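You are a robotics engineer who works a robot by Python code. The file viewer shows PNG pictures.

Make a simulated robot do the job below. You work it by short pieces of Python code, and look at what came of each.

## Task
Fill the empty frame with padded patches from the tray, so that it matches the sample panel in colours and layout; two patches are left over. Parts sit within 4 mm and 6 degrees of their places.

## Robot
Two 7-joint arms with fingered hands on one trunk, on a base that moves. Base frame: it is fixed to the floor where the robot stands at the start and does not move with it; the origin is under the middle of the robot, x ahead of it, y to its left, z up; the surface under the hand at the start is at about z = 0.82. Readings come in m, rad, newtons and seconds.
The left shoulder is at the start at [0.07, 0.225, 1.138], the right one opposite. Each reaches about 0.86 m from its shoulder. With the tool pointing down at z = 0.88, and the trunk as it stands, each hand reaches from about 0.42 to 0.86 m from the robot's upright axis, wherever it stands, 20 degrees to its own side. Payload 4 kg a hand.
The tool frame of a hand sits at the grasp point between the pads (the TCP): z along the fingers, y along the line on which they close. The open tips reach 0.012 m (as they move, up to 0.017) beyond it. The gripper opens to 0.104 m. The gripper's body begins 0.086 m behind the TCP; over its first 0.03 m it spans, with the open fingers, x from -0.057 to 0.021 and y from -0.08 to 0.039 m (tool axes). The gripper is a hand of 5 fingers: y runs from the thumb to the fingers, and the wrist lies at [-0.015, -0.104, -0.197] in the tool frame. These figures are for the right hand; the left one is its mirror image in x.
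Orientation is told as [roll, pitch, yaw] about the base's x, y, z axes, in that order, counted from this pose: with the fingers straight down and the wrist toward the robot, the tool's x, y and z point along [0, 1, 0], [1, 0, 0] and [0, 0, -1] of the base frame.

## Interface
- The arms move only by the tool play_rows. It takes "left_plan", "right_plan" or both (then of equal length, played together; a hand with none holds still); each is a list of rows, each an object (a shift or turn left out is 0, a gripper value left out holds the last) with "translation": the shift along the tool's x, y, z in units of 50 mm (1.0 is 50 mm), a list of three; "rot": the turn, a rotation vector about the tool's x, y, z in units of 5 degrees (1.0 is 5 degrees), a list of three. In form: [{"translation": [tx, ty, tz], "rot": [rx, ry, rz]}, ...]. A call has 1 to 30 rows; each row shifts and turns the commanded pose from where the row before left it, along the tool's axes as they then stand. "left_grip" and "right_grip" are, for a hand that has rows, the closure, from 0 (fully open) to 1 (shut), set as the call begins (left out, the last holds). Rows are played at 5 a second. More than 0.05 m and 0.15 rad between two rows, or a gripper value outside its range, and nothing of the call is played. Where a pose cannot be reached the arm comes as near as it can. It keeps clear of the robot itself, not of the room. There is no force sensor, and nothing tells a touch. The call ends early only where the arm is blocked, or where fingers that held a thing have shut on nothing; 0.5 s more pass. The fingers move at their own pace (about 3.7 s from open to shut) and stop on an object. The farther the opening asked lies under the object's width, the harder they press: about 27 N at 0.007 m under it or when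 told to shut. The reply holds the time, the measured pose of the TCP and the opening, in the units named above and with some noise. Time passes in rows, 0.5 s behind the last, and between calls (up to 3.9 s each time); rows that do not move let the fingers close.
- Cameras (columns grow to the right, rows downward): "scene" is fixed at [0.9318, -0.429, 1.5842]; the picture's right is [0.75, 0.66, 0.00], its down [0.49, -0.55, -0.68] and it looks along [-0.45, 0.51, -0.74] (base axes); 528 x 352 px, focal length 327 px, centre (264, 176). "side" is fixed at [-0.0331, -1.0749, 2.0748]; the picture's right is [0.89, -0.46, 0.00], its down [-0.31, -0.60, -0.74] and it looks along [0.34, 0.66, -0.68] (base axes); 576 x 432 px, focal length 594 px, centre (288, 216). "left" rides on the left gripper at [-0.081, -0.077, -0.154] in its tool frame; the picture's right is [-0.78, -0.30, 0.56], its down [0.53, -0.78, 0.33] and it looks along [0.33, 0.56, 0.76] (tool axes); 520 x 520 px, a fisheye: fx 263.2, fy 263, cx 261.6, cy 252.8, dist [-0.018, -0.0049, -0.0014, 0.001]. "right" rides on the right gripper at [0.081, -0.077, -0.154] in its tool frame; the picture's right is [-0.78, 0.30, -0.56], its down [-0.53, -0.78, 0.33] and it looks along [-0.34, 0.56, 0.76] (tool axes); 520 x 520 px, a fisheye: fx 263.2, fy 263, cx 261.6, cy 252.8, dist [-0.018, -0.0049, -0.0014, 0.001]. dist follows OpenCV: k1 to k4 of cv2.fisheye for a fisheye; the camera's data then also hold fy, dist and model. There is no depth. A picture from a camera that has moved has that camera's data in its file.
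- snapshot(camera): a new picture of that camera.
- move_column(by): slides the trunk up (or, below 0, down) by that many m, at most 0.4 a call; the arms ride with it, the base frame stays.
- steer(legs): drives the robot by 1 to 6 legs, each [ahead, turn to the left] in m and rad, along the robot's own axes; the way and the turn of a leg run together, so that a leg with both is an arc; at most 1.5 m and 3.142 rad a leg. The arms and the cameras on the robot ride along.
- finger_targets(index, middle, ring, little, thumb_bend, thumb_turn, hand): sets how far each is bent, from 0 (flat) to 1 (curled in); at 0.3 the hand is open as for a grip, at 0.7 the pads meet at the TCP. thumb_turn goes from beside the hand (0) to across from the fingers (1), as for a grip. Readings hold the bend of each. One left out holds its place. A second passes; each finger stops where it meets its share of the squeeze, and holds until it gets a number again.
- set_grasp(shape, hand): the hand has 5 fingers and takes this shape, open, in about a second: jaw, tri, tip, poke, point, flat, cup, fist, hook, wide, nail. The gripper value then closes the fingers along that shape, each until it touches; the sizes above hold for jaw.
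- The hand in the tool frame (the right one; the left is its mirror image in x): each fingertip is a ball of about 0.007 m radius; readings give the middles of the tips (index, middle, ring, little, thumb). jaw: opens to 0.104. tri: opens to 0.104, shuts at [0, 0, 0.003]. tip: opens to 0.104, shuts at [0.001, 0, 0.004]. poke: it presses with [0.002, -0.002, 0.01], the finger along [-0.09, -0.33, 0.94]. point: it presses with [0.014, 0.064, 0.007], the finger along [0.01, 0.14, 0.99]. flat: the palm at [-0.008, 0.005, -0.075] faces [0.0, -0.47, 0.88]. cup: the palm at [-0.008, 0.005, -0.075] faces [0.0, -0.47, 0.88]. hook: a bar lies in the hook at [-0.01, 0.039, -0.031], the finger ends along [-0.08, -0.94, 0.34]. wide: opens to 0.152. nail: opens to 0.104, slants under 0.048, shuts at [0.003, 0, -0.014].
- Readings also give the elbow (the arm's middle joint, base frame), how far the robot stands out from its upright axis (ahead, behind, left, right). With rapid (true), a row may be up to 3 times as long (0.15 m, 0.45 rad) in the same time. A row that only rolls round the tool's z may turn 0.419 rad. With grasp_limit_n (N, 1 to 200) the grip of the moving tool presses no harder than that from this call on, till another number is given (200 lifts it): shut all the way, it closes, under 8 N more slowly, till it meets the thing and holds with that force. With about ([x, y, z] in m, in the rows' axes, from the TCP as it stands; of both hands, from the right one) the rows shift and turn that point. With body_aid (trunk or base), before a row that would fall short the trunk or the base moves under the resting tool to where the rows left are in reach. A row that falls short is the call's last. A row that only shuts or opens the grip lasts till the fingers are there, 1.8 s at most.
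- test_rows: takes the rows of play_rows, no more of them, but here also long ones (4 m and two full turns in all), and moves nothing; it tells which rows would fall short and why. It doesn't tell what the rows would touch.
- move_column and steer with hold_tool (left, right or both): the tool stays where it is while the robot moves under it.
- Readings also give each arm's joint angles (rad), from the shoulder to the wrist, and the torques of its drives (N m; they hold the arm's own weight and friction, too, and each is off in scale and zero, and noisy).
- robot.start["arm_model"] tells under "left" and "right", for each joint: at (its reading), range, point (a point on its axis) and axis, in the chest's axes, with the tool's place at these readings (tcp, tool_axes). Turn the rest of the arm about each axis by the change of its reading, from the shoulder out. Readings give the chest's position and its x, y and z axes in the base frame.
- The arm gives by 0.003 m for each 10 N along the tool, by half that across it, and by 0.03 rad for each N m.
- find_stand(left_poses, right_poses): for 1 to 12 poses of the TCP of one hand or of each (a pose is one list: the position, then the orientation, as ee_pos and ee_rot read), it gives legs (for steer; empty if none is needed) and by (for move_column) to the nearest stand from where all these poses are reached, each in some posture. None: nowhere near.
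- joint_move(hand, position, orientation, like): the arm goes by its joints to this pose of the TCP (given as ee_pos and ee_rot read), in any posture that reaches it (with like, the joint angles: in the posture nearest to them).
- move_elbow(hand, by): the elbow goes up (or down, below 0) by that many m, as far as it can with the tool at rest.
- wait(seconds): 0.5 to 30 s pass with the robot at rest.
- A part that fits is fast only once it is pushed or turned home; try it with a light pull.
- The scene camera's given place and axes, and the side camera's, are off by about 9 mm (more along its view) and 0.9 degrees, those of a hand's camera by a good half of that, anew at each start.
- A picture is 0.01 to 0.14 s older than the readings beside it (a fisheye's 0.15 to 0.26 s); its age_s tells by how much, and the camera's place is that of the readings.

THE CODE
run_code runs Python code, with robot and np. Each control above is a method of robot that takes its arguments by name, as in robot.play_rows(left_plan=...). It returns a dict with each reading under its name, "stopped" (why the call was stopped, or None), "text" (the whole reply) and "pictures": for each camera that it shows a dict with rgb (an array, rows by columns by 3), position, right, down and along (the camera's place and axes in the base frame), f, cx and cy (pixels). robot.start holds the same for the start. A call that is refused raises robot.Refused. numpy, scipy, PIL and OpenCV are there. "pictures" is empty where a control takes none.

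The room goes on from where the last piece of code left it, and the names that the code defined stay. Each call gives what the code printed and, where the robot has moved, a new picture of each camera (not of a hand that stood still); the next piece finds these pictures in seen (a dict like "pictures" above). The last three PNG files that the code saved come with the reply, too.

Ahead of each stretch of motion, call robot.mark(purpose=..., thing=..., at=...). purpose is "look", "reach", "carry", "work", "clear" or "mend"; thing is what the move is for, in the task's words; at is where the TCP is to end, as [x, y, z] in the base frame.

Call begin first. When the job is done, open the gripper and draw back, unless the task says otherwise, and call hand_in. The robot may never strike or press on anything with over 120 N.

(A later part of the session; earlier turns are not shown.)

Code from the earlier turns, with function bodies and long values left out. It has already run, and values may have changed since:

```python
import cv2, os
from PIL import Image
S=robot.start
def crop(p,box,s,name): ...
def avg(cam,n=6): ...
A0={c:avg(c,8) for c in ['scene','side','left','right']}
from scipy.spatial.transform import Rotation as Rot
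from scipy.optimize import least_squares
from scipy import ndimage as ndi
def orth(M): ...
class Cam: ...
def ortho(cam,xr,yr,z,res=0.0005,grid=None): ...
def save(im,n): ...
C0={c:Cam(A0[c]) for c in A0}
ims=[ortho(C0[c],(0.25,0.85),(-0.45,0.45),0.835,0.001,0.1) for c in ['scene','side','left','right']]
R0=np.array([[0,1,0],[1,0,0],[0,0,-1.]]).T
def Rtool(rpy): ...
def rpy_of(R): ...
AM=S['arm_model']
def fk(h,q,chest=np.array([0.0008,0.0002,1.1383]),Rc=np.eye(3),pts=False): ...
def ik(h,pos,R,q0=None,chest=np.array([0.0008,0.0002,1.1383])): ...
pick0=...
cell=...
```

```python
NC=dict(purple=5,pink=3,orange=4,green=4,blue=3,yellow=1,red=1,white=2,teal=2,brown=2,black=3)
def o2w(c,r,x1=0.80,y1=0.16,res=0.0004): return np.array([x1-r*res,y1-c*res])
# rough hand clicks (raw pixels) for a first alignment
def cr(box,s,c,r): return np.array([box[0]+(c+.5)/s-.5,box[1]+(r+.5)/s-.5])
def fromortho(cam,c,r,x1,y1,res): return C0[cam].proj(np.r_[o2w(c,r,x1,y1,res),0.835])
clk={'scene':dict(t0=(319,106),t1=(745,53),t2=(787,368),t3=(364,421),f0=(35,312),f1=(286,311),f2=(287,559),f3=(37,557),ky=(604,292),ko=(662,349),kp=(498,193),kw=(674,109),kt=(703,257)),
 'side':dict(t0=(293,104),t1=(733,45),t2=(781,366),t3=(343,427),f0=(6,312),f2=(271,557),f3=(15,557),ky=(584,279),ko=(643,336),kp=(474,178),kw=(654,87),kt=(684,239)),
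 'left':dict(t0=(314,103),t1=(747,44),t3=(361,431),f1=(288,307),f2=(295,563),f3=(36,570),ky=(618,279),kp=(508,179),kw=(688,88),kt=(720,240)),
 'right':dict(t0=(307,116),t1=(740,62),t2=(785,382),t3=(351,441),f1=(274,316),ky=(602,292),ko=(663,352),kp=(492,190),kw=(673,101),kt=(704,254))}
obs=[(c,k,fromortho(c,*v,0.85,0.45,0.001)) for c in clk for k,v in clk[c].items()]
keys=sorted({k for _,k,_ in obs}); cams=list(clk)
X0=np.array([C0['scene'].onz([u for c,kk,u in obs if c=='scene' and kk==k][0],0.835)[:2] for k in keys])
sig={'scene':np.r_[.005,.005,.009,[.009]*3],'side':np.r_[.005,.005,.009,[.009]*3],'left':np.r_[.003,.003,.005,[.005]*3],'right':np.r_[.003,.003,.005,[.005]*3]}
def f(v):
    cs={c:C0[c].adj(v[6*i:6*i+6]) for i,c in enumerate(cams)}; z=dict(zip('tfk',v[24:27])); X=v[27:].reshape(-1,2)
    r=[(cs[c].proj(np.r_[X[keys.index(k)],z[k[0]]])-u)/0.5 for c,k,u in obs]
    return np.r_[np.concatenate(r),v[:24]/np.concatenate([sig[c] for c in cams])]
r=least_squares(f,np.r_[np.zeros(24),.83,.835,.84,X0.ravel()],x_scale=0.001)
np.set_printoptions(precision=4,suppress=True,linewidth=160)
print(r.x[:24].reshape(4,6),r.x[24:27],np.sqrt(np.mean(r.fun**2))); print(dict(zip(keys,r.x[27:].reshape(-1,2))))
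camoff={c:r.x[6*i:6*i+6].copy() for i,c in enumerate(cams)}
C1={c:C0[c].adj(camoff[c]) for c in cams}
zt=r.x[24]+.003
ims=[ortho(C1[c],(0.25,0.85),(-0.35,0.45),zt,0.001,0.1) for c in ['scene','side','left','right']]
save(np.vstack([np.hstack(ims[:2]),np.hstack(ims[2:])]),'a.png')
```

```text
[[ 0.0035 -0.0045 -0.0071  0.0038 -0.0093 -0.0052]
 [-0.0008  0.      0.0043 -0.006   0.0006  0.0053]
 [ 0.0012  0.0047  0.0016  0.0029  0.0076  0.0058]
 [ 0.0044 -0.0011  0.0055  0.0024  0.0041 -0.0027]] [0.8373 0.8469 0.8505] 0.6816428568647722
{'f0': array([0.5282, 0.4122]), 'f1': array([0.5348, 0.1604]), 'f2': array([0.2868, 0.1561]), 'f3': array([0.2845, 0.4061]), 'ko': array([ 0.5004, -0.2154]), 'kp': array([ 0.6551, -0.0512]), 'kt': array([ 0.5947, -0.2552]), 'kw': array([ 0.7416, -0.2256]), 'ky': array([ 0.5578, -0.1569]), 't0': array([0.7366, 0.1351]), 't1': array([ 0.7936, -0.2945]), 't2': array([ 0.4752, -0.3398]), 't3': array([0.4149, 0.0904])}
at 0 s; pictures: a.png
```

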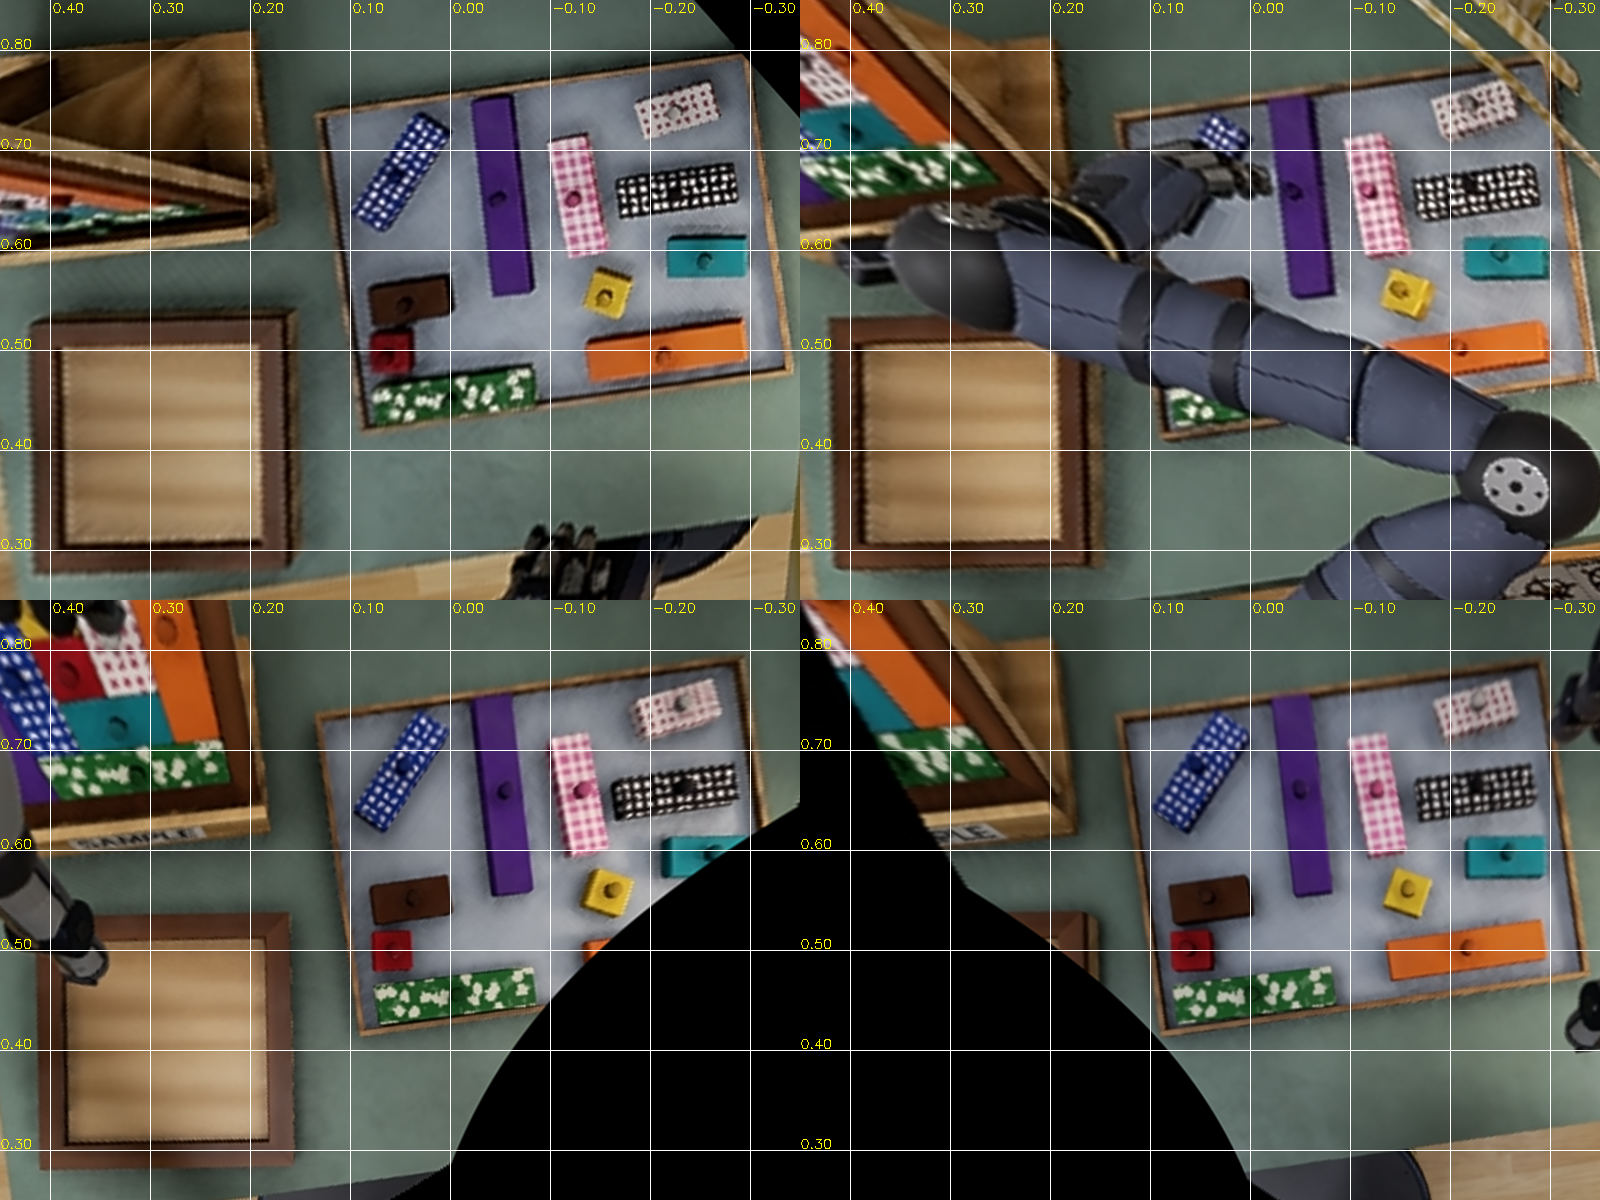

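```python
PR={};PRI={}
def setp(k,v,s,m=None): PR[k]=np.array(v,float); PRI[k]=(np.array(v if m is None else m,float),np.array(s,float)*np.ones(len(v)))
for c in cams: setp('cam_'+c,camoff[c],sig[c],np.zeros(6))
setp('geo',[0.04,0.0008,0.009,0.831],[.003,.002,.004,.02])  # cell, gap, thickness, tray floor z
setp('frame',[0.4086,0.2837,0.017,0.846,0.202,0.250,0.006,0.012],[.02,.02,.1,.02,.01,.01,.004,.006]) # x y yaw ztop win wout wall board
setp('tray',[0.605,-0.102,0.138,0.837,0.322,0.434,0.006],[.02,.02,.1,.02,.02,.02,.003])
init=dict(purple=(.6535,-.0515,6),pink=(.6565,-.127,9),orange=(.500,-.215,97.5),green=(.455,-.003,97),blue=(.678,.049,-33),yellow=(.557,-.157,-16),red=(.498,.059,0),white=(.741,-.226,104),teal=(.594,-.255,90),brown=(.552,.040,96),black=(.660,-.226,97))
for n,v in init.items(): setp('t_'+n,[v[0],v[1],np.radians(v[2])],[.02,.02,.3])
setp('bias',[0,0,0,0],0.15)
def Rz(a): c,s=np.cos(a),np.sin(a); return np.array([[c,-s,0],[s,c,0],[0,0,1.]])
VIEWS=[]
def addview(cam,p,objs,tool=None,mask=None):
    v=dict(cam=cam,p=p,C=Cam(p),objs=list(objs),id=len(VIEWS),tool=tool,mask=mask,meas=[])
    v['im']=p['rgbf'] if 'rgbf' in p else p['rgb'].astype(np.float32)
    if cam in('left','right'): setp('v%d'%v['id'],np.zeros(6),[.0003]*3+[.001]*3)
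    VIEWS.append(v); return v
def vcam(v,P=None):
    P=P or PR; c=v['C'].adj(P['cam_'+v['cam']]); k='v%d'%v['id']
    return c.adj(P[k]) if k in P else c
def vtool(v,P=None):
    # tool pose consistent with the view's own pose correction
    P=P or PR; k='v%d'%v['id']; p,R=v['tool']
    if k not in P or v.get('toolhand',v['cam'])!=v['cam']: return p,R
    c=v['C'].adj(P['cam_'+v['cam']]); c2=c.adj(P[k]); D=c2.R@c.R.T
    return c2.pos+D@(p-c.pos),D@R
def box(o,P,v=None):
    "top centre, rotation, half sizes, height"
    g=P['geo']; F=P['frame']
    if o=='fin': return np.r_[F[:2],F[3]],Rz(F[2]),np.array([F[4]/2]*2),F[6]
    if o=='fout': return np.r_[F[:2],F[3]],Rz(F[2]),np.array([F[5]/2]*2),F[6]+F[7]
    T=P['tray']
    if o=='tout': return np.r_[T[:2],T[3]],Rz(T[2]),T[4:6]/2,0.01
    if o=='tin': return np.r_[T[:2],T[3]],Rz(T[2]),T[4:6]/2-T[6],T[3]-g[3]
    kind,n=o.split('_')[:2]; hs=np.array([NC[n]*g[0]-g[1],g[0]-g[1]])/2; q=P[o]
    if kind=='t': return np.r_[q[:2],g[3]+g[2]],Rz(q[2]),hs,g[2]
    if kind=='f': return np.r_[F[:2],F[3]-F[6]+g[2]]+Rz(F[2])@np.r_[q[:2],0],Rz(q[2]+F[2]),hs,g[2]
    if kind=='w': return q[:3],Rot.from_rotvec([q[3],q[4],0]).as_matrix()@Rz(q[5]),hs,g[2]
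    if kind=='h':
        p,R=vtool(v,P); B=R@R0.T
        return p+B@q[:3],B@Rot.from_rotvec([q[3],q[4],0]).as_matrix()@Rz(q[5]),hs,g[2]
NRM=np.array([[1,0,0],[0,1,0],[-1,0,0],[0,-1,0.]]); COR=np.array([[1,-1],[1,1],[-1,1],[-1,-1],[1,-1.]])
def edge(b,i,low):
    c,R,hs,h=b; z=-h*low
    return c+R@np.r_[COR[i]*hs,z],c+R@np.r_[COR[i+1]*hs,z]
def hull(b,C):
    pts=np.array([edge(b,i,l)[0]*(1-t)+edge(b,i,l)[1]*t for i in range(4) for l in(0,1) for t in np.linspace(0,1,8)]); return C.proj(pts)
KN=[0.007,0.010]
def hidden(X,C,b,m=0.001):
    c,R,hs,h=b; o=(C.pos-c)@R; d=(X-c)@R-o; res=False
    for lo,hi in[(np.r_[-hs-m,-h],np.r_[hs+m,0]),(np.r_[-KN[0]-m,-KN[0]-m,0],np.r_[KN[0]+m,KN[0]+m,KN[1]+m])]:
        t1=(lo-o)/d; t2=(hi-o)/d; a=np.minimum(t1,t2).max(); bb=np.maximum(t1,t2).min()
        res|=bool(a<bb and a<1.0)
    return res
def detect(v,w=2.5,seg=0.011,minc=14):
    C=vcam(v); im=v['im']; H,W=im.shape[:2]; M=[]; B={o:box(o,PR,v) for o in v['objs']}
    for o in v['objs']:
        b=B[o]; inner=o in('fin','tin')
        for i in range(4):
            n=b[1]@NRM[i]*(-1 if inner else 1); P0,P1=edge(b,i,0); low=int(n@(C.pos-P0)>0)
            if low and o in('tout','fout'): continue
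            if (o,i) in v.get('skip',()): continue
            if (o,i) in v.get('top',()): low=0
            P0,P1=edge(b,i,low); L=np.linalg.norm(P1-P0); e=0.004 if '_' in o else 0.008
            sg=seg if '_' in o else seg*1.5
            ns=max(1,int(round((L-2*e)/sg))); ts=np.linspace(e/L,1-e/L,ns+1); U=[]
            for a,bb in zip(ts[:-1],ts[1:]):
                t=np.linspace(a,bb,15); X=P0+t[:,None]*(P1-P0); u=C.proj(X)
                if u.min()<6 or u[:,0].max()>W-7 or u[:,1].max()>H-7: continue
                if C.fish and np.hypot(u[:,0]-C.cx,u[:,1]-C.cy).max()>277: continue
                if v['mask'] is not None and v['mask'][u[:,1].round().astype(int),u[:,0].round().astype(int)].any(): continue
                px=np.linalg.norm(X[7]-C.pos)/C.f
                if any(hidden(X[j],C,B[oo],2.5*px) for oo in B if oo!=o and '_' in oo for j in(0,7,14)): continue
                if o[0] in 'tf' and '_' in o:
                    bi=box(o[0]+'in',PR,v); Y=C.onz(u[7],bi[0][2]); Y2=C.onz(u[7],bi[0][2]-bi[3])
                    if (np.abs(((np.array([Y,Y2])-bi[0])@bi[1])[:,:2])>bi[2]-2.5*px).any(): continue
                d=u[-1]-u[0]; d/=np.linalg.norm(d); nn=np.array([-d[1],d[0]])
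                if nn@(C.proj(X[7]+n*.001)-u[7])<0: nn=-nn
                s=np.arange(-w-2,w+2.01,0.125); G=u[None]+s[:,None,None]*nn
                pr=cv2.remap(im,G[...,0].astype(np.float32),G[...,1].astype(np.float32),cv2.INTER_CUBIC)
                g=np.sqrt((ndi.gaussian_filter1d(pr,4,axis=0,order=1,mode='nearest')**2).sum(2)).mean(1)*8
                ok=np.where(np.abs(s)<=w)[0]; j=ok[g[ok].argmax()]
                if j in(ok[0],ok[-1]) or g[j]<minc: continue
                dd=.5*(g[j-1]-g[j+1])/(g[j-1]-2*g[j]+g[j+1])
                U.append(u[7]+(s[j]+dd*.125)*nn)
            if U: M.append((o,i,low,np.array(U)))
    v['meas']=M; v['rays']=[v['C'].ray(m[3])@v['C'].R for m in M]
def vres(v,P):
    C=vcam(v,P); B={o:box(o,P,v) for o in {m[0] for m in v['meas']}}; out=[]; bias=P['bias'][cams.index(v['cam'])]
    for (o,i,low,U),rc in zip(v['meas'],v['rays']):
        P0,P1=edge(B[o],i,low); a=P0-C.pos; b=P1-C.pos
        n=np.array([a[1]*b[2]-a[2]*b[1],a[2]*b[0]-a[0]*b[2],a[0]*b[1]-a[1]*b[0]]); n/=np.sqrt(n@n)
        out.append(rc@(C.R.T@n)*C.f)
    return np.concatenate(out) if out else np.zeros(0)
def vkeys(v): return ['cam_'+v['cam'],'v%d'%v['id'],'geo','frame','tray']+[o for o in v['objs'] if '_' in o]
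def solve(views,free=None,fixed=(),sg=0.35,it=6,extra=None):
    ks=[]
    for v in views: ks+=[k for k in vkeys(v) if k in PR and k not in ks]
    if free is not None: ks=[k for k in ks if k in free]+[k for k in free if k not in ks]
    ks=[k for k in ks if k not in fixed]; off=np.cumsum([0]+[len(PR[k]) for k in ks]); N=off[-1]; ix={k:off[i] for i,k in enumerate(ks)}
    terms=[((lambda P,v=v:vres(v,P)/sg),vkeys(v),True) for v in views]+(extra or [])
    for _ in range(it):
        ps=np.concatenate([PRI[k][1] for k in ks]); H=np.diag(1/ps**2); g=np.concatenate([PR[k]-PRI[k][0] for k in ks])/ps**2
        for fn,kk,rob in terms:
            r=fn(PR)
            if not len(r): continue
            w=1/(1+(r/1.5)**2) if rob else np.ones(len(r)); cols=[];J=[]
            for k in kk:
                if k not in ix: continue
                for j in range(len(PR[k])):
                    PR[k][j]+=1e-6; J.append((fn(PR)-r)/1e-6); PR[k][j]-=1e-6; cols.append(ix[k]+j)
            if not cols: continue
            J=np.array(J).T; H[np.ix_(cols,cols)]+=J.T@(J*w[:,None]); g[cols]+=J.T@(w*r)
        d=-np.linalg.solve(H,g)
        for k in ks: PR[k]+=d[ix[k]:ix[k]+len(PR[k])]
    sd=np.sqrt(np.diag(np.linalg.inv(H)))
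    return {k:sd[ix[k]:ix[k]+len(PR[k])] for k in ks}
def overlay(v,bx,s,name=None,objs=None,pts=True):
    x0,y0,x1,y1=bx; im=cv2.resize(np.ascontiguousarray(v['p']['rgb'][y0:y1,x0:x1]),None,fx=s,fy=s,interpolation=cv2.INTER_CUBIC); C=vcam(v)
    T=lambda u:(((u-[x0,y0]+.5)*s-.5)*16).astype(np.int32)
    for o in (v['objs'] if objs is None else objs):
        b=box(o,PR,v)
        for i in range(4):
            n=b[1]@NRM[i]*(-1 if o in('fin','tin') else 1)
            for low in {0,int(n@(C.pos-edge(b,i,0)[0])>0)}:
                P0,P1=edge(b,i,low); cv2.polylines(im,[T(C.proj(P0+np.linspace(0,1,30)[:,None]*(P1-P0)))],False,(0,255,255) if low else (0,255,0),1,cv2.LINE_AA,4)
        if '_' in o:
            a=np.linspace(0,2*np.pi,40)
            for z in(0,KN[1]): cv2.polylines(im,[T(C.proj(b[0]+np.c_[KN[0]*np.cos(a),KN[0]*np.sin(a),a*0+z]@b[1].T))],False,(255,255,255),1,cv2.LINE_AA,4)
    if pts:
        for m in v['meas']:
            for u in m[3]: cv2.circle(im,tuple(int(x) for x in T(u)),32,(255,0,0),-1,cv2.LINE_AA,4)
    if name: save(im,name)
    return im
def polymask(shape,polys):
    m=np.zeros(shape[:2],np.uint8)
    for p in polys: cv2.fillPoly(m,[np.array(p,np.int32)],1)
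    return m>0
STAT=['fin','fout','tin','tout']; ALL=STAT+['t_'+n for n in NC]
mk=dict(scene=polymask((352,528),[[(0,60),(150,290),(215,352),(0,352)]]),side=polymask((432,576),[[(245,165),(285,162),(345,205),(342,236),(298,222),(312,350),(262,350)],[(398,255),(430,200),(440,300),(400,320)]]),
 left=polymask((520,520),[[(0,280),(170,190),(260,215),(250,330),(308,365),(305,395),(270,392),(100,520),(0,520)]]),right=polymask((520,520),[[(260,230),(340,200),(520,300),(520,520),(350,380),(215,408),(215,370),(290,315),(260,255)]]))
for c in cams: addview(c,A0[c],ALL,mask=mk[c])
for w in(2.5,1.5,1.2):
    for v in VIEWS: detect(v,w)
    sd=solve(VIEWS,it=4)
def report(sd,ks=None):
    for k in (ks or sd):
        if k in sd: print(k,np.round(PR[k]*1000,2),'+-',np.round(sd[k]*1000,2))
report(sd); print([(len(vres(v,PR)),np.median(np.abs(vres(v,PR))).round(2)) for v in VIEWS])
overlay(VIEWS[3],(0,105,290,375),4,'a.png'); overlay(VIEWS[2],(260,90,520,490),3,'b.png'); overlay(VIEWS[0],(140,95,360,352),5,'c.png');
```

```text
cam_scene [  7.04  -4.93  -8.45   0.99 -13.63  -3.43] +- [2.69 2.74 3.72 1.4  2.15 2.15]
geo [ 39.5    1.06  10.61 832.25] +- [0.22 0.17 0.28 3.35]
frame [410.06 281.84  18.87 846.26 200.11 250.68   7.05  12.  ] +- [2.38 2.68 2.84 3.36 1.06 1.32 0.52 6.  ]
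tray [ 606.89 -105.07  139.03  836.83  319.7   428.25    1.62] +- [2.22 1.93 2.64 3.37 1.77 2.24 0.46]
t_purple [655.56 -53.69 112.48] +- [2.34 1.96 2.96]
t_pink [ 656.73 -129.81  182.93] +- [2.32 1.96 4.38]
t_orange [ 500.55 -217.96 1710.01] +- [2.04 2.01 3.43]
t_green [ 455.95   -6.6  1701.92] +- [2.09 1.94 4.37]
t_blue [ 679.03   46.87 -584.32] +- [2.46 2.08 4.96]
t_yellow [ 558.15 -159.53 -320.85] +- [ 2.12  1.94 15.93]
t_red [500.02  56.71  35.65] +- [ 2.16  2.04 15.62]
t_white [ 742.86 -229.08 1853.77] +- [2.54 2.16 9.32]
t_teal [ 594.92 -257.69 1581.08] +- [2.17 2.1  7.44]
t_brown [ 551.07   37.73 1712.57] +- [2.2  2.01 6.75]
t_black [ 660.32 -227.63 1708.04] +- [2.31 2.08 4.38]
cam_side [-1.68  0.58  3.92 -6.77  3.15  5.66] +- [3.39 3.32 6.98 1.68 2.08 2.04]
cam_left [2.3  4.48 0.93 4.11 6.81 3.23] +- [2.14 2.08 2.62 2.07 2.04 2.2 ]
v2 [0.02 0.04 0.   0.16 0.27 0.13] +- [0.3  0.3  0.3  0.98 0.98 0.98]
cam_right [ 3.66 -1.21  3.23  1.18 12.12 -4.3 ] +- [2.06 1.92 2.42 2.01 1.84 2.21]
v3 [ 0.04 -0.01  0.01  0.05  0.48 -0.17] +- [0.3  0.3  0.3  0.98 0.98 0.98]
[(372, np.float64(0.11)), (223, np.float64(0.07)), (323, np.float64(0.08)), (330, np.float64(0.16))]
at 0 s; pictures: a.png, b.png, c.png
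```

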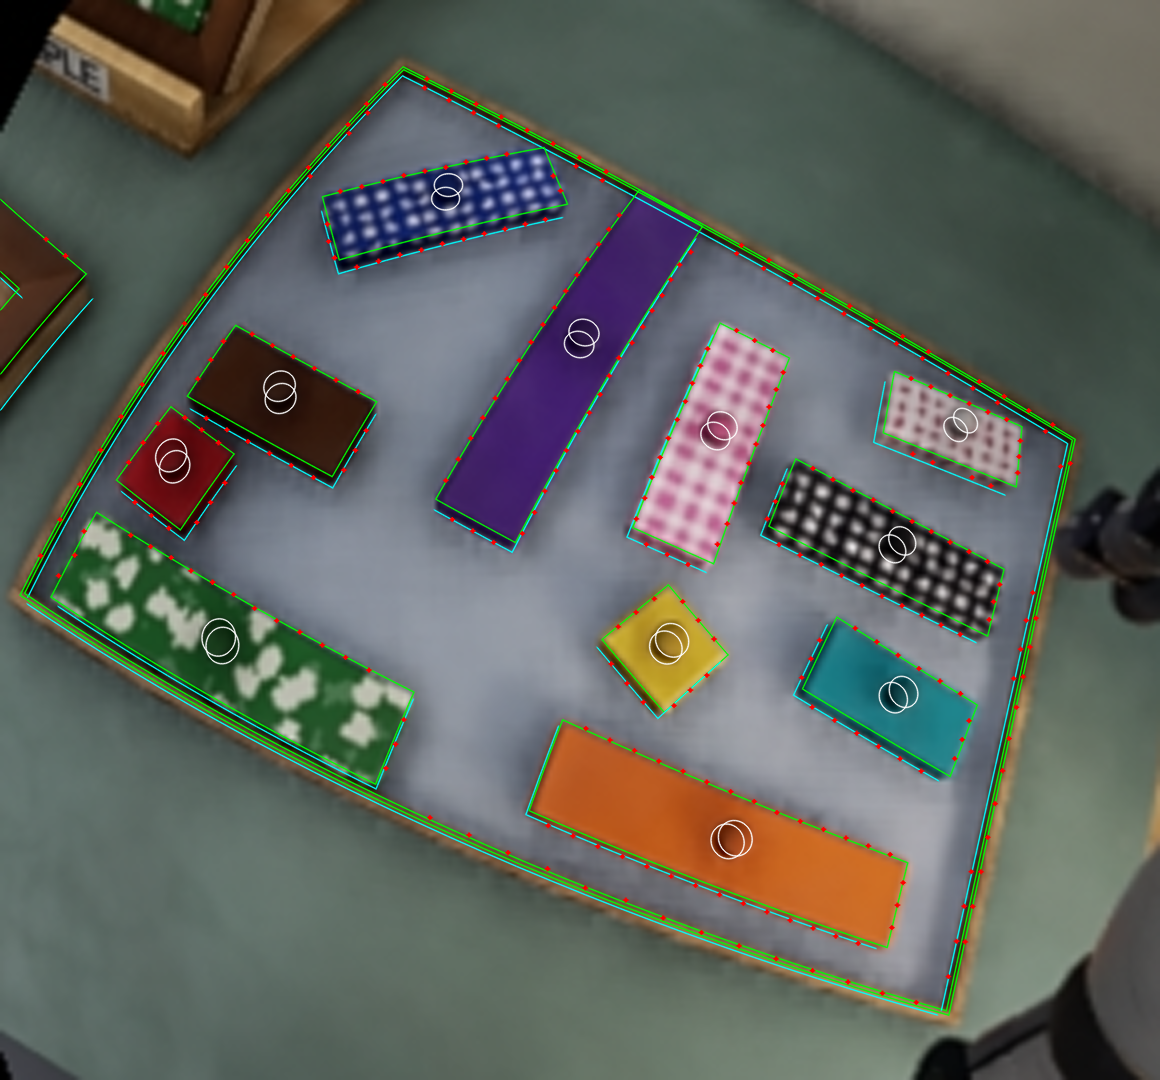

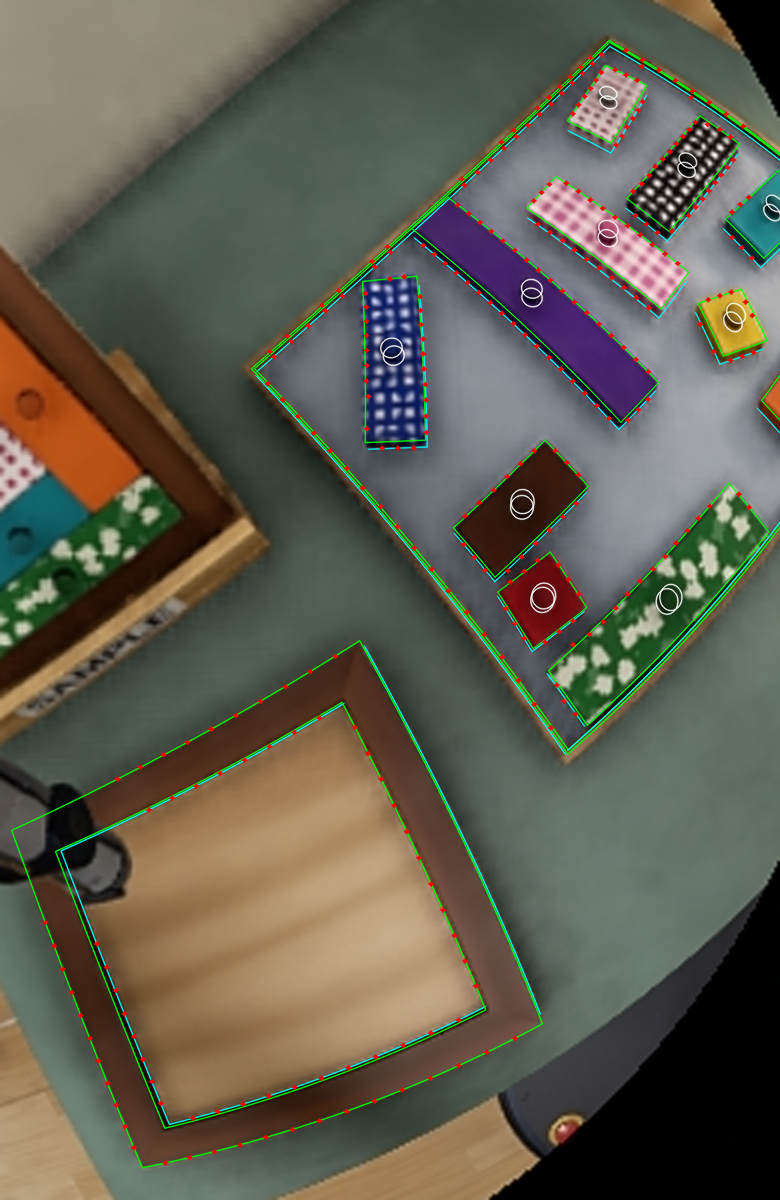

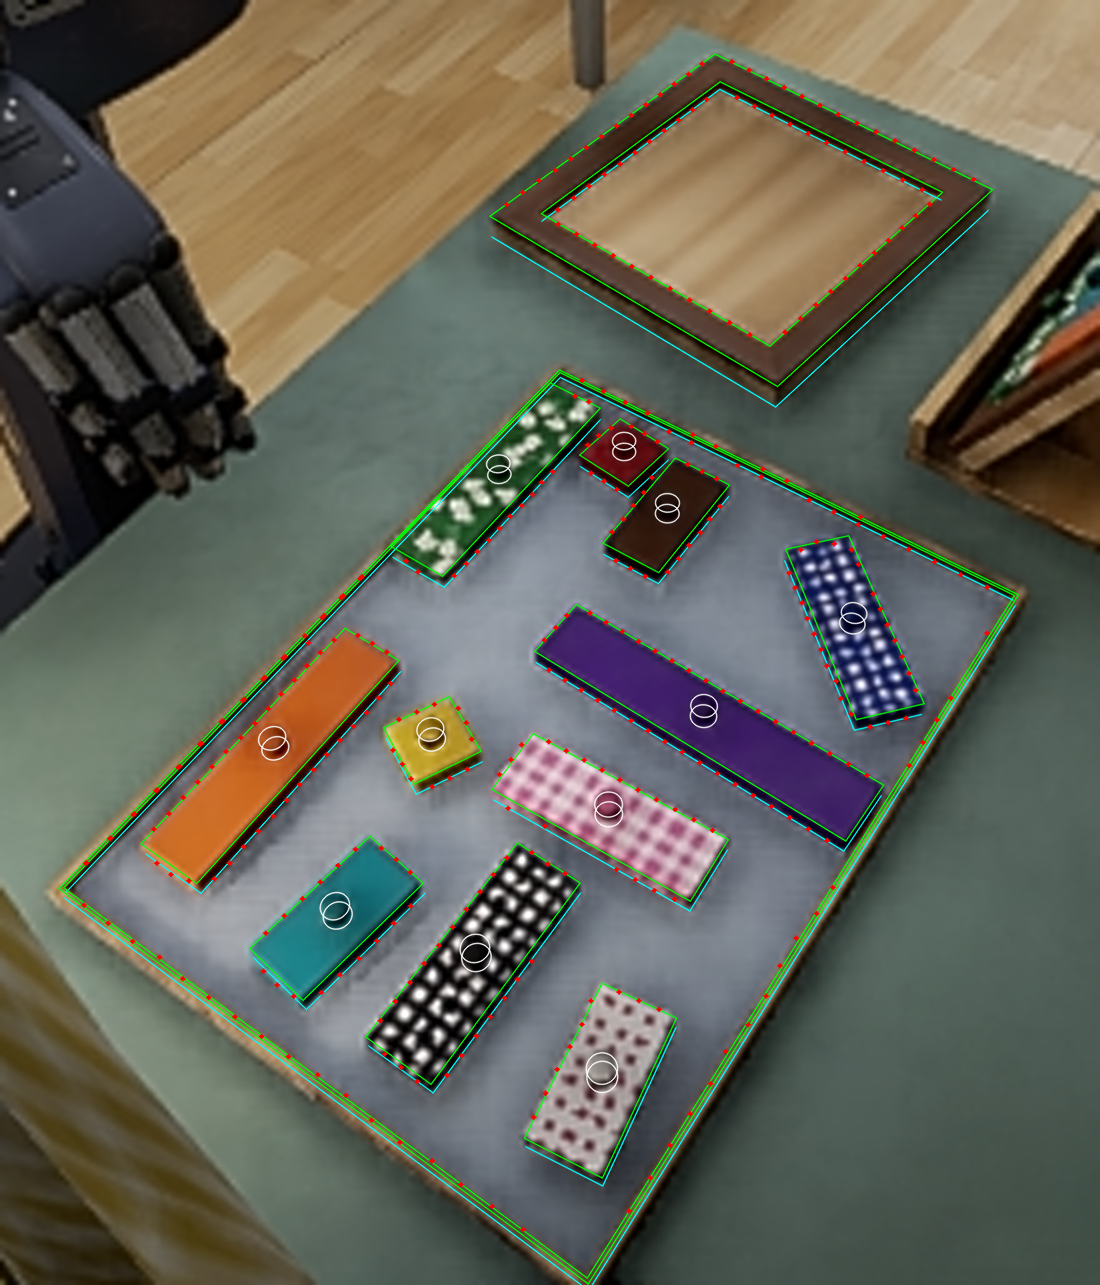

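```python
STAT=['fin','fout','tin']
for v in VIEWS: v['objs'].remove('tout')
PR['tray'][4:6]-=2*PR['tray'][6]; PR['tray'][6]=0; setp('tray',PR['tray'],[.02,.02,.1,.02,.02,.02,1e-6])
for v in VIEWS: detect(v,1.2)
sd=solve(VIEWS,it=4); report(sd,['geo','frame','tray','cam_left','cam_right'])
rs=[robot.snapshot(camera='left') for i in range(4)]
print(rs[0].keys())
for r in rs: p=r['pictures']['left']; print(p['position'],p['right'],p['along'],r.get('left_ee_pos'),r.get('left_ee_rot'))
crop(A0['left'],(140,180,320,410),5,'a.png')
crop(A0['scene'],(280,0,350,100),10,'b.png')
crop(A0['side'],(180,35,290,140),9,'c.png')
print([m for m in dir(robot) if not m.startswith('_')])
```

```text
geo [ 39.56   1.08  10.38 833.07] +- [0.21 0.17 0.3  3.36]
frame [409.93 281.69  18.51 847.   200.02 250.57   7.05  12.  ] +- [2.39 2.68 2.85 3.37 1.06 1.32 0.52 6.  ]
tray [ 606.56 -104.85  138.78  835.14  315.41  423.73    0.  ] +- [2.22 1.94 2.68 3.41 1.62 2.14 0.  ]
cam_left [1.99 4.26 0.51 3.98 7.29 3.49] +- [2.15 2.09 2.63 2.1  2.09 2.22]
cam_right [ 3.54 -0.96  3.04  1.69 12.4  -4.04] +- [2.06 1.93 2.43 2.06 1.9  2.25]
dict_keys(['stopped', 'text', 'taken', 'pictures'])
[0.442  0.1346 1.2941] [-0.2958 -0.7767 -0.556 ] [ 0.5554  0.3337 -0.7616] None None
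[0.442  0.1346 1.2941] [-0.2958 -0.7767 -0.556 ] [ 0.5554  0.3337 -0.7616] None None
[0.442  0.1346 1.2941] [-0.2958 -0.7767 -0.556 ] [ 0.5554  0.3337 -0.7616] None None
[0.442  0.1346 1.2941] [-0.2958 -0.7767 -0.556 ] [ 0.5554  0.3337 -0.7616] None None
['Refused', 'start']
at 0 s; pictures: a.png, b.png, c.png
```

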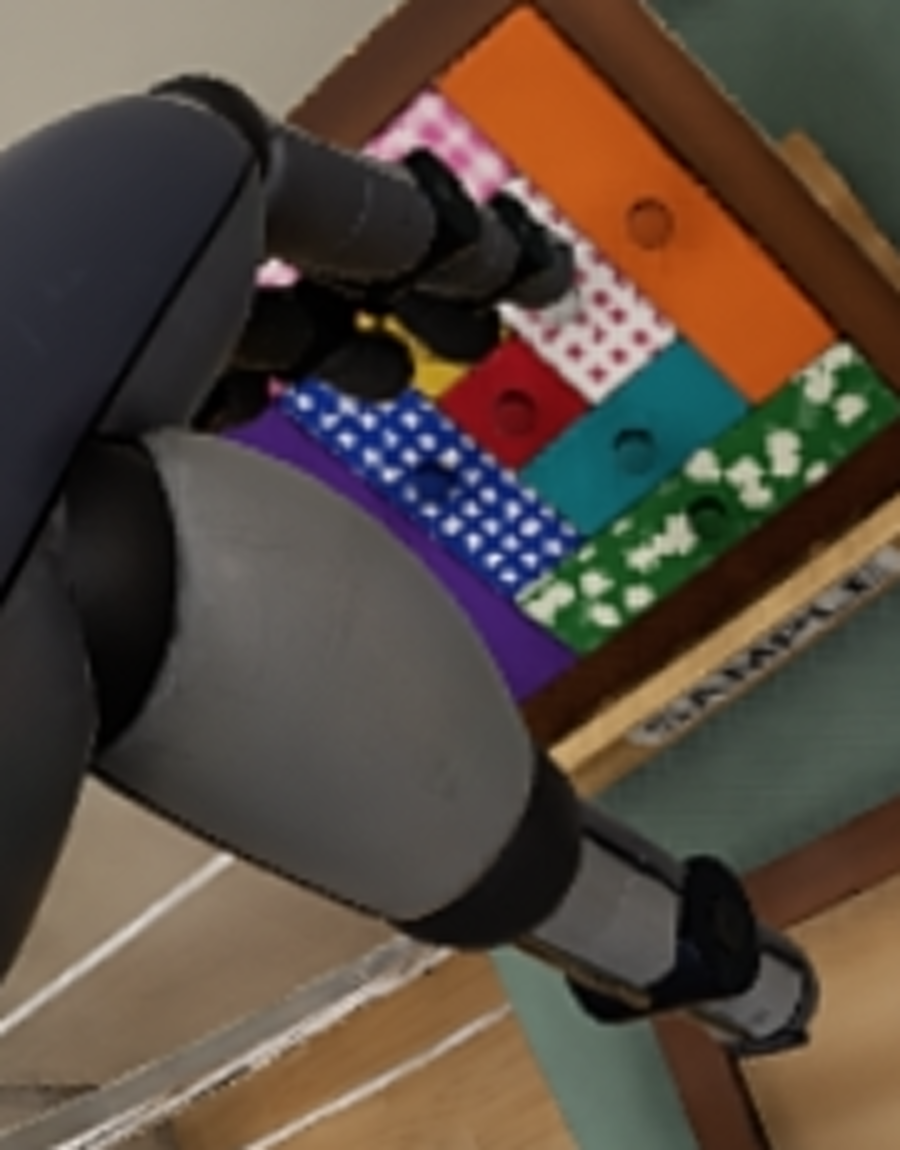

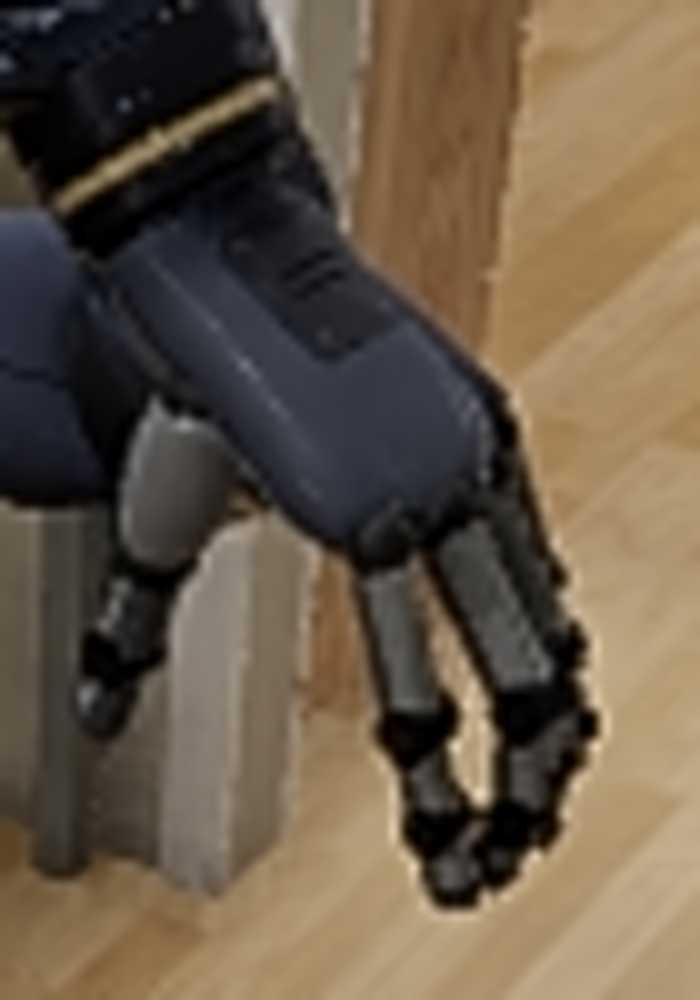

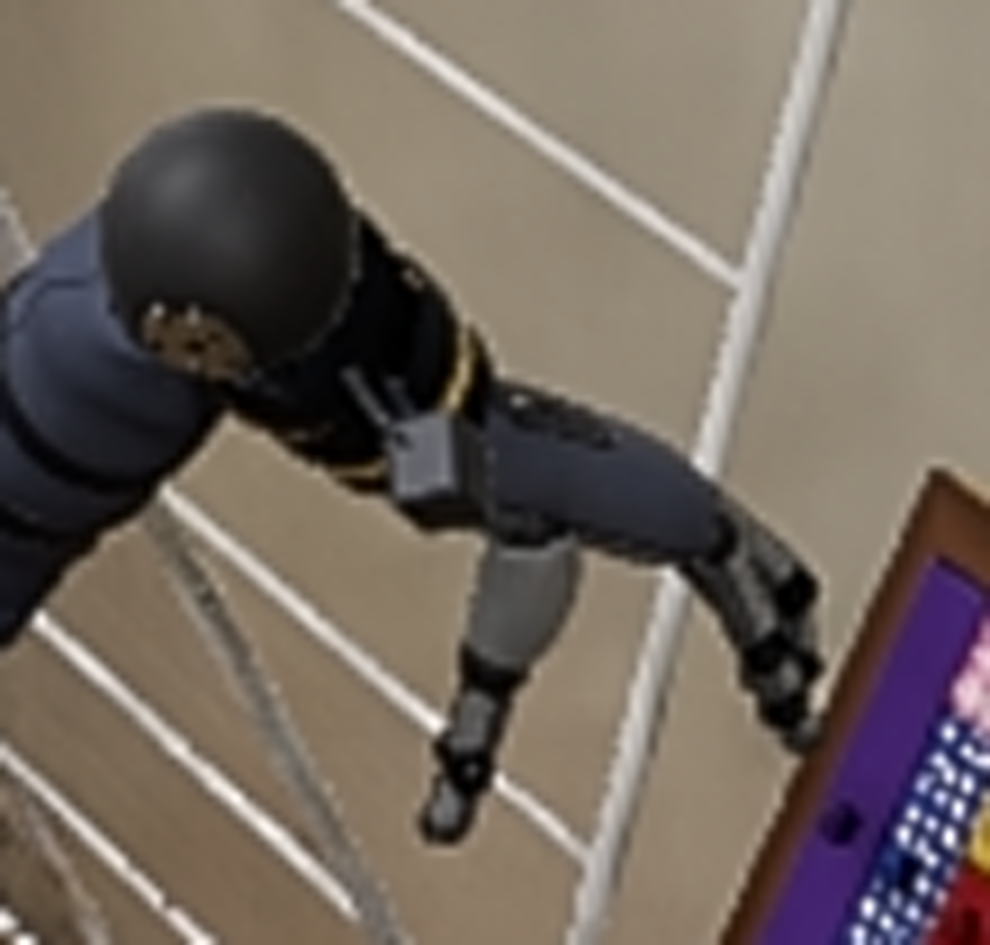

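```python
LAST=dict(S)
CMD={h:(np.array(S[h+'_ee_pos']),Rtool([0,0,0])) for h in('left','right')}
def Ry(yawdeg): return Rtool([0,0,np.radians(yawdeg)])
def torows(p,R,poses):
    rows=[]
    for p2,R2 in poses:
        rows.append(dict(translation=(R.T@(p2-p)/0.05).tolist(),rot=(Rot.from_matrix(R.T@R2).as_rotvec()/np.radians(5)).tolist())); p,R=p2,R2
    return rows
def path(h,way,R1,vmax=0.035,wmax=0.12,nmin=2,blend=0.04,rspan=(0,1),start=None):
    "smooth path through way points (corners rounded), eased in and out"
    p0,Ra=start or CMD[h]; W=[p0]+[np.array(w,float) for w in way]; pts=[W[0]]
    for a,b,c in zip(W[:-2],W[1:-1],W[2:]):
        la,lc=np.linalg.norm(a-b),np.linalg.norm(c-b); s=b+(a-b)*min(blend/la,.5); e=b+(c-b)*min(blend/lc,.5)
        pts+=[(1-t)**2*s+2*t*(1-t)*b+t*t*e for t in np.linspace(0,1,12)]
    pts=np.array(pts+[W[-1]]); L=np.r_[0,np.cumsum(np.linalg.norm(np.diff(pts,axis=0),axis=1)+1e-12)]
    rv=Rot.from_matrix(R1@Ra.T).as_rotvec()
    for n in range(nmin,31):
        t=np.arange(n+1)/n; s=.5-.5*np.cos(np.pi*t); u=np.clip((s-rspan[0])/(rspan[1]-rspan[0]),0,1)
        if np.diff(s).max()*L[-1]<=vmax and np.diff(u).max()*np.linalg.norm(rv)<=wmax: break
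    return [(np.array([np.interp(a*L[-1],L,pts[:,k]) for k in range(3)]),Rot.from_rotvec(rv*b).as_matrix()@Ra) for a,b in zip(s[1:],u[1:])]
LOG=[]
def play(plans,**kw):
    global LAST
    n=max(len(p) for p in plans.values()); args={}
    for h,p in plans.items(): p=p+[p[-1]]*(n-len(p)); args[h+'_plan']=torows(*CMD[h],p)
    r=robot.play_rows(**args,**kw); LAST=r
    for h,p in plans.items():
        CMD[h]=p[-1]; LOG.append((h,CMD[h],{k:v for k,v in r.items() if k!='pictures'}))
        print(h,n,'rows t',r['time_s'],'stopped',r['stopped'],'pos',r[h+'_ee_pos'],'err mm',np.round((np.array(r[h+'_ee_pos'])-CMD[h][0])*1000,1),'rot err',np.round(np.array(r[h+'_ee_rot'])-rpy_of(CMD[h][1]),4),'gap',r[h+'_finger_gap'])
    if r['stopped']: print(r['text']); raise RuntimeError('stopped')
    return r
def slot(n,d=(0,0)):
    F=PR['frame']; c=PR['geo'][0]; return F[:2]+Rz(F[2])[:2,:2]@(np.array(cell[n][:2])*c+d)
def tst(h,seq):
    ps=[]
    for n,y0,y1 in seq:
        a=PR['t_'+n][:2]; b=slot(n)
        ps+=[(np.r_[a,.91],Ry(y0)),(np.r_[a,.852],Ry(y0)),(np.r_[a,.90],Ry(y0)),(np.r_[b,.90],Ry(y1)),(np.r_[b,.858],Ry(y1)),(np.r_[b,.91],Ry(y1))]
    print(robot.test_rows(**{h+'_plan':torows(*CMD[h],ps)})['text'])
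tst('left',[('green',-74,-80),('purple',-10,-15),('blue',-45,-10),('red',-30,-30)])
tst('right',[('orange',20,103),('pink',-10,70),('teal',60,60),('white',25,100),('yellow',50,70)])
```

```text
every row is in reach
left fingertips at the last pose, as now bent (base frame): [[0.456, 0.247, 0.907], [0.466, 0.261, 0.906], [0.475, 0.275, 0.91], [0.48, 0.29, 0.929], [0.358, 0.311, 0.908]]
Traceback (most recent call last):
  File "code9", line 42, in <module>
    tst('right',[('orange',20,103),('pink',-10,70),('teal',60,60),('white',25,100),('yellow',50,70)])
    ~~~^^^^^^^^^^^^^^^^^^^^^^^^^^^^^^^^^^^^^^^^^^^^^^^^^^^^^^^^^^^^^^^^^^^^^^^^^^^^^^^^^^^^^^^^^^^^^^
  File "code9", line 40, in tst
    print(robot.test_rows(**{h+'_plan':torows(*CMD[h],ps)})['text'])
          ~~~~~~~~~~~~~~~^^^^^^^^^^^^^^^^^^^^^^^^^^^^^^^^^^
Refused: row 22 goes too far
at 0 s; pictures: scene, side
```

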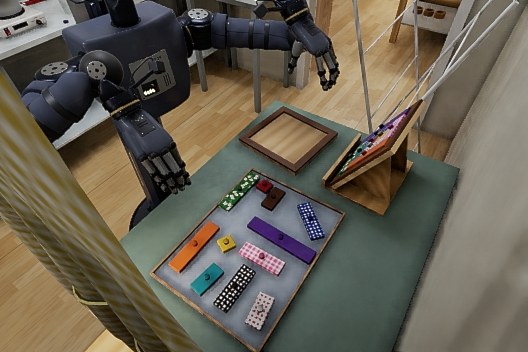

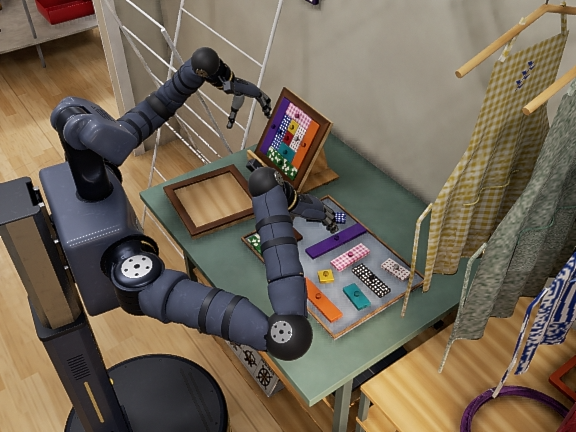

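```python
tst('right',[('orange',20,103),('pink',-10,70)])
tst('right',[('teal',60,60),('white',25,100)])
tst('right',[('yellow',50,70)])
```

```text
right hand would fall short: row 12 (row 12: the arm would meet the other arm; short by 0.005 m and 0.0 rad; the last pose is in reach with the trunk moved by 0.05 m; with body_aid the robot looks for a place from which the rows are in reach)
right fingertips at the last pose, as now bent (base frame): [[0.503, 0.34, 0.908], [0.52, 0.335, 0.907], [0.536, 0.329, 0.911], [0.549, 0.322, 0.93], [0.469, 0.228, 0.909]]
every row is in reach
right fingertips at the last pose, as now bent (base frame): [[0.415, 0.299, 0.908], [0.431, 0.302, 0.907], [0.448, 0.305, 0.911], [0.463, 0.306, 0.93], [0.441, 0.184, 0.909]]
every row is in reach
right fingertips at the last pose, as now bent (base frame): [[0.464, 0.339, 0.908], [0.48, 0.334, 0.907], [0.496, 0.328, 0.911], [0.51, 0.321, 0.93], [0.429, 0.227, 0.909]]
at 0 s; pictures: scene, side
```

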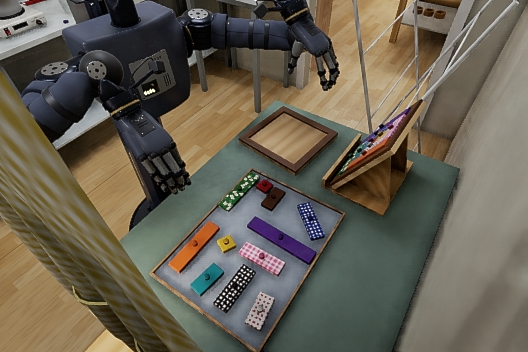

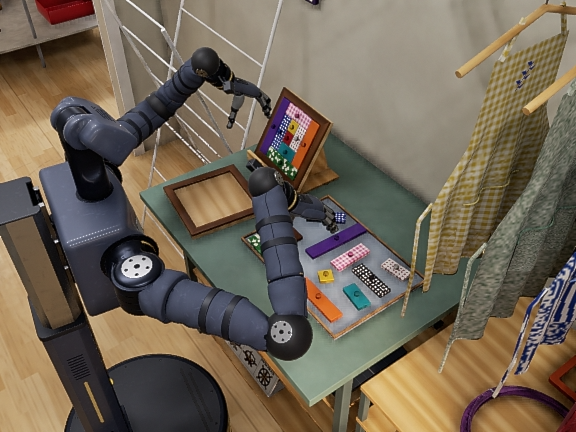

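```python
g=PR['t_green'][:2]
robot.mark(purpose='reach',thing='green flowered patch',at=[float(g[0]),float(g[1]),0.853])
r=robot.set_grasp(shape='tri',hand='left'); print(r['left_fingertips'],r['left_bend'],r['left_ee_pos'],r['left_ee_rot'],r['right_ee_pos'],r['right_ee_rot']); r_tri=r
Ltri=avg('left',4)
r=play({'left':path('left',[np.r_[g,0.90]],Ry(-74),vmax=.042)},left_grip=0.76)
print(r['text'])
L1=avg('left',4); crop(L1,(130,130,450,450),4,'a.png')
```

```text
[[-0.009, 0.0583, 0.0033], [0.009, 0.0583, 0.0041], [0.0242, -0.0082, -0.05], [0.0367, -0.0078, -0.0559], [-0.0001, -0.0582, 0.0022]] [0.31, 0.3, 0.92, 0.92, 0.3, 0.97] [0.5181, 0.216, 1.1393] [-0.001, 0.0, 0.0] [0.465, -0.2061, 1.0902] [0.001, -0.002, 0.0]
left 17 rows t 4.7 stopped None pos [0.4531, -0.0074, 0.9019] err mm [-2.6 -0.8  1.9] rot err [-0.003   0.002   0.0025] gap 0.0265
time_s: 4.7
left_ee_pos: [0.4531, -0.0074, 0.9019]
left_ee_rot: [-0.003, 0.002, -1.289]
left_finger_gap: 0.0265
left_shape: tri
left_bend: [0.61, 0.6, 0.95, 0.96, 0.6, 1.0]
left_fingertips: [[-0.0081, 0.0185, 0.0043], [0.0087, 0.02, 0.0031], [0.0254, -0.0068, -0.0546], [0.0365, -0.0082, -0.0621], [-0.0001, -0.0206, 0.0032]]
left_joint angles: [1.056, 0.515, -1.086, 1.944, 1.239, -1.269, -0.03]
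left_joint torques: [15.3, -0.29, 6.07, 2.31, 0.06, 1.17, -0.04]
left_elbow: [0.3324, 0.3732, 1.0034]
right_ee_pos: [0.4653, -0.2062, 1.09]
right_ee_rot: [0.001, -0.002, 0.0]
right_finger_gap: 0.1038
right_shape: jaw
right_bend: [0.3, 0.3, 0.3, 0.3, 0.3, 0.97]
right_fingertips: [[0.0055, 0.0584, 0.0032], [-0.0113, 0.0588, 0.003], [-0.028, 0.0584, 0.0002], [-0.0434, 0.0564, -0.0184], [0.0005, -0.0591, 0.002]]
right_joint angles: [1.573, 0.958, -1.016, 2.197, 1.285, -1.777, 1.11]
right_joint torques: [9.8, -0.4, 7.3, -1.37, -0.32, 0.41, -0.02]
right_elbow: [0.2709, -0.4832, 1.1474]
left joints allow a turn about the tool's z of: [2.967, -2.793]
trunk travel left (down, up): [-0.633, 0.307]
robot x, y, heading: [0.0019, -0.0012, -0.003]
stands out: [0.541, 0.27, 0.446, 0.559]
chest position: [0.0008, -0.0004, 1.138]
chest axes: [[1.0, 0.0, -0.0002], [0.0, 1.0, 0.0001], [0.0002, -0.0001, 1.0]]
at 5 s; pictures: scene, left, side, a.png
```

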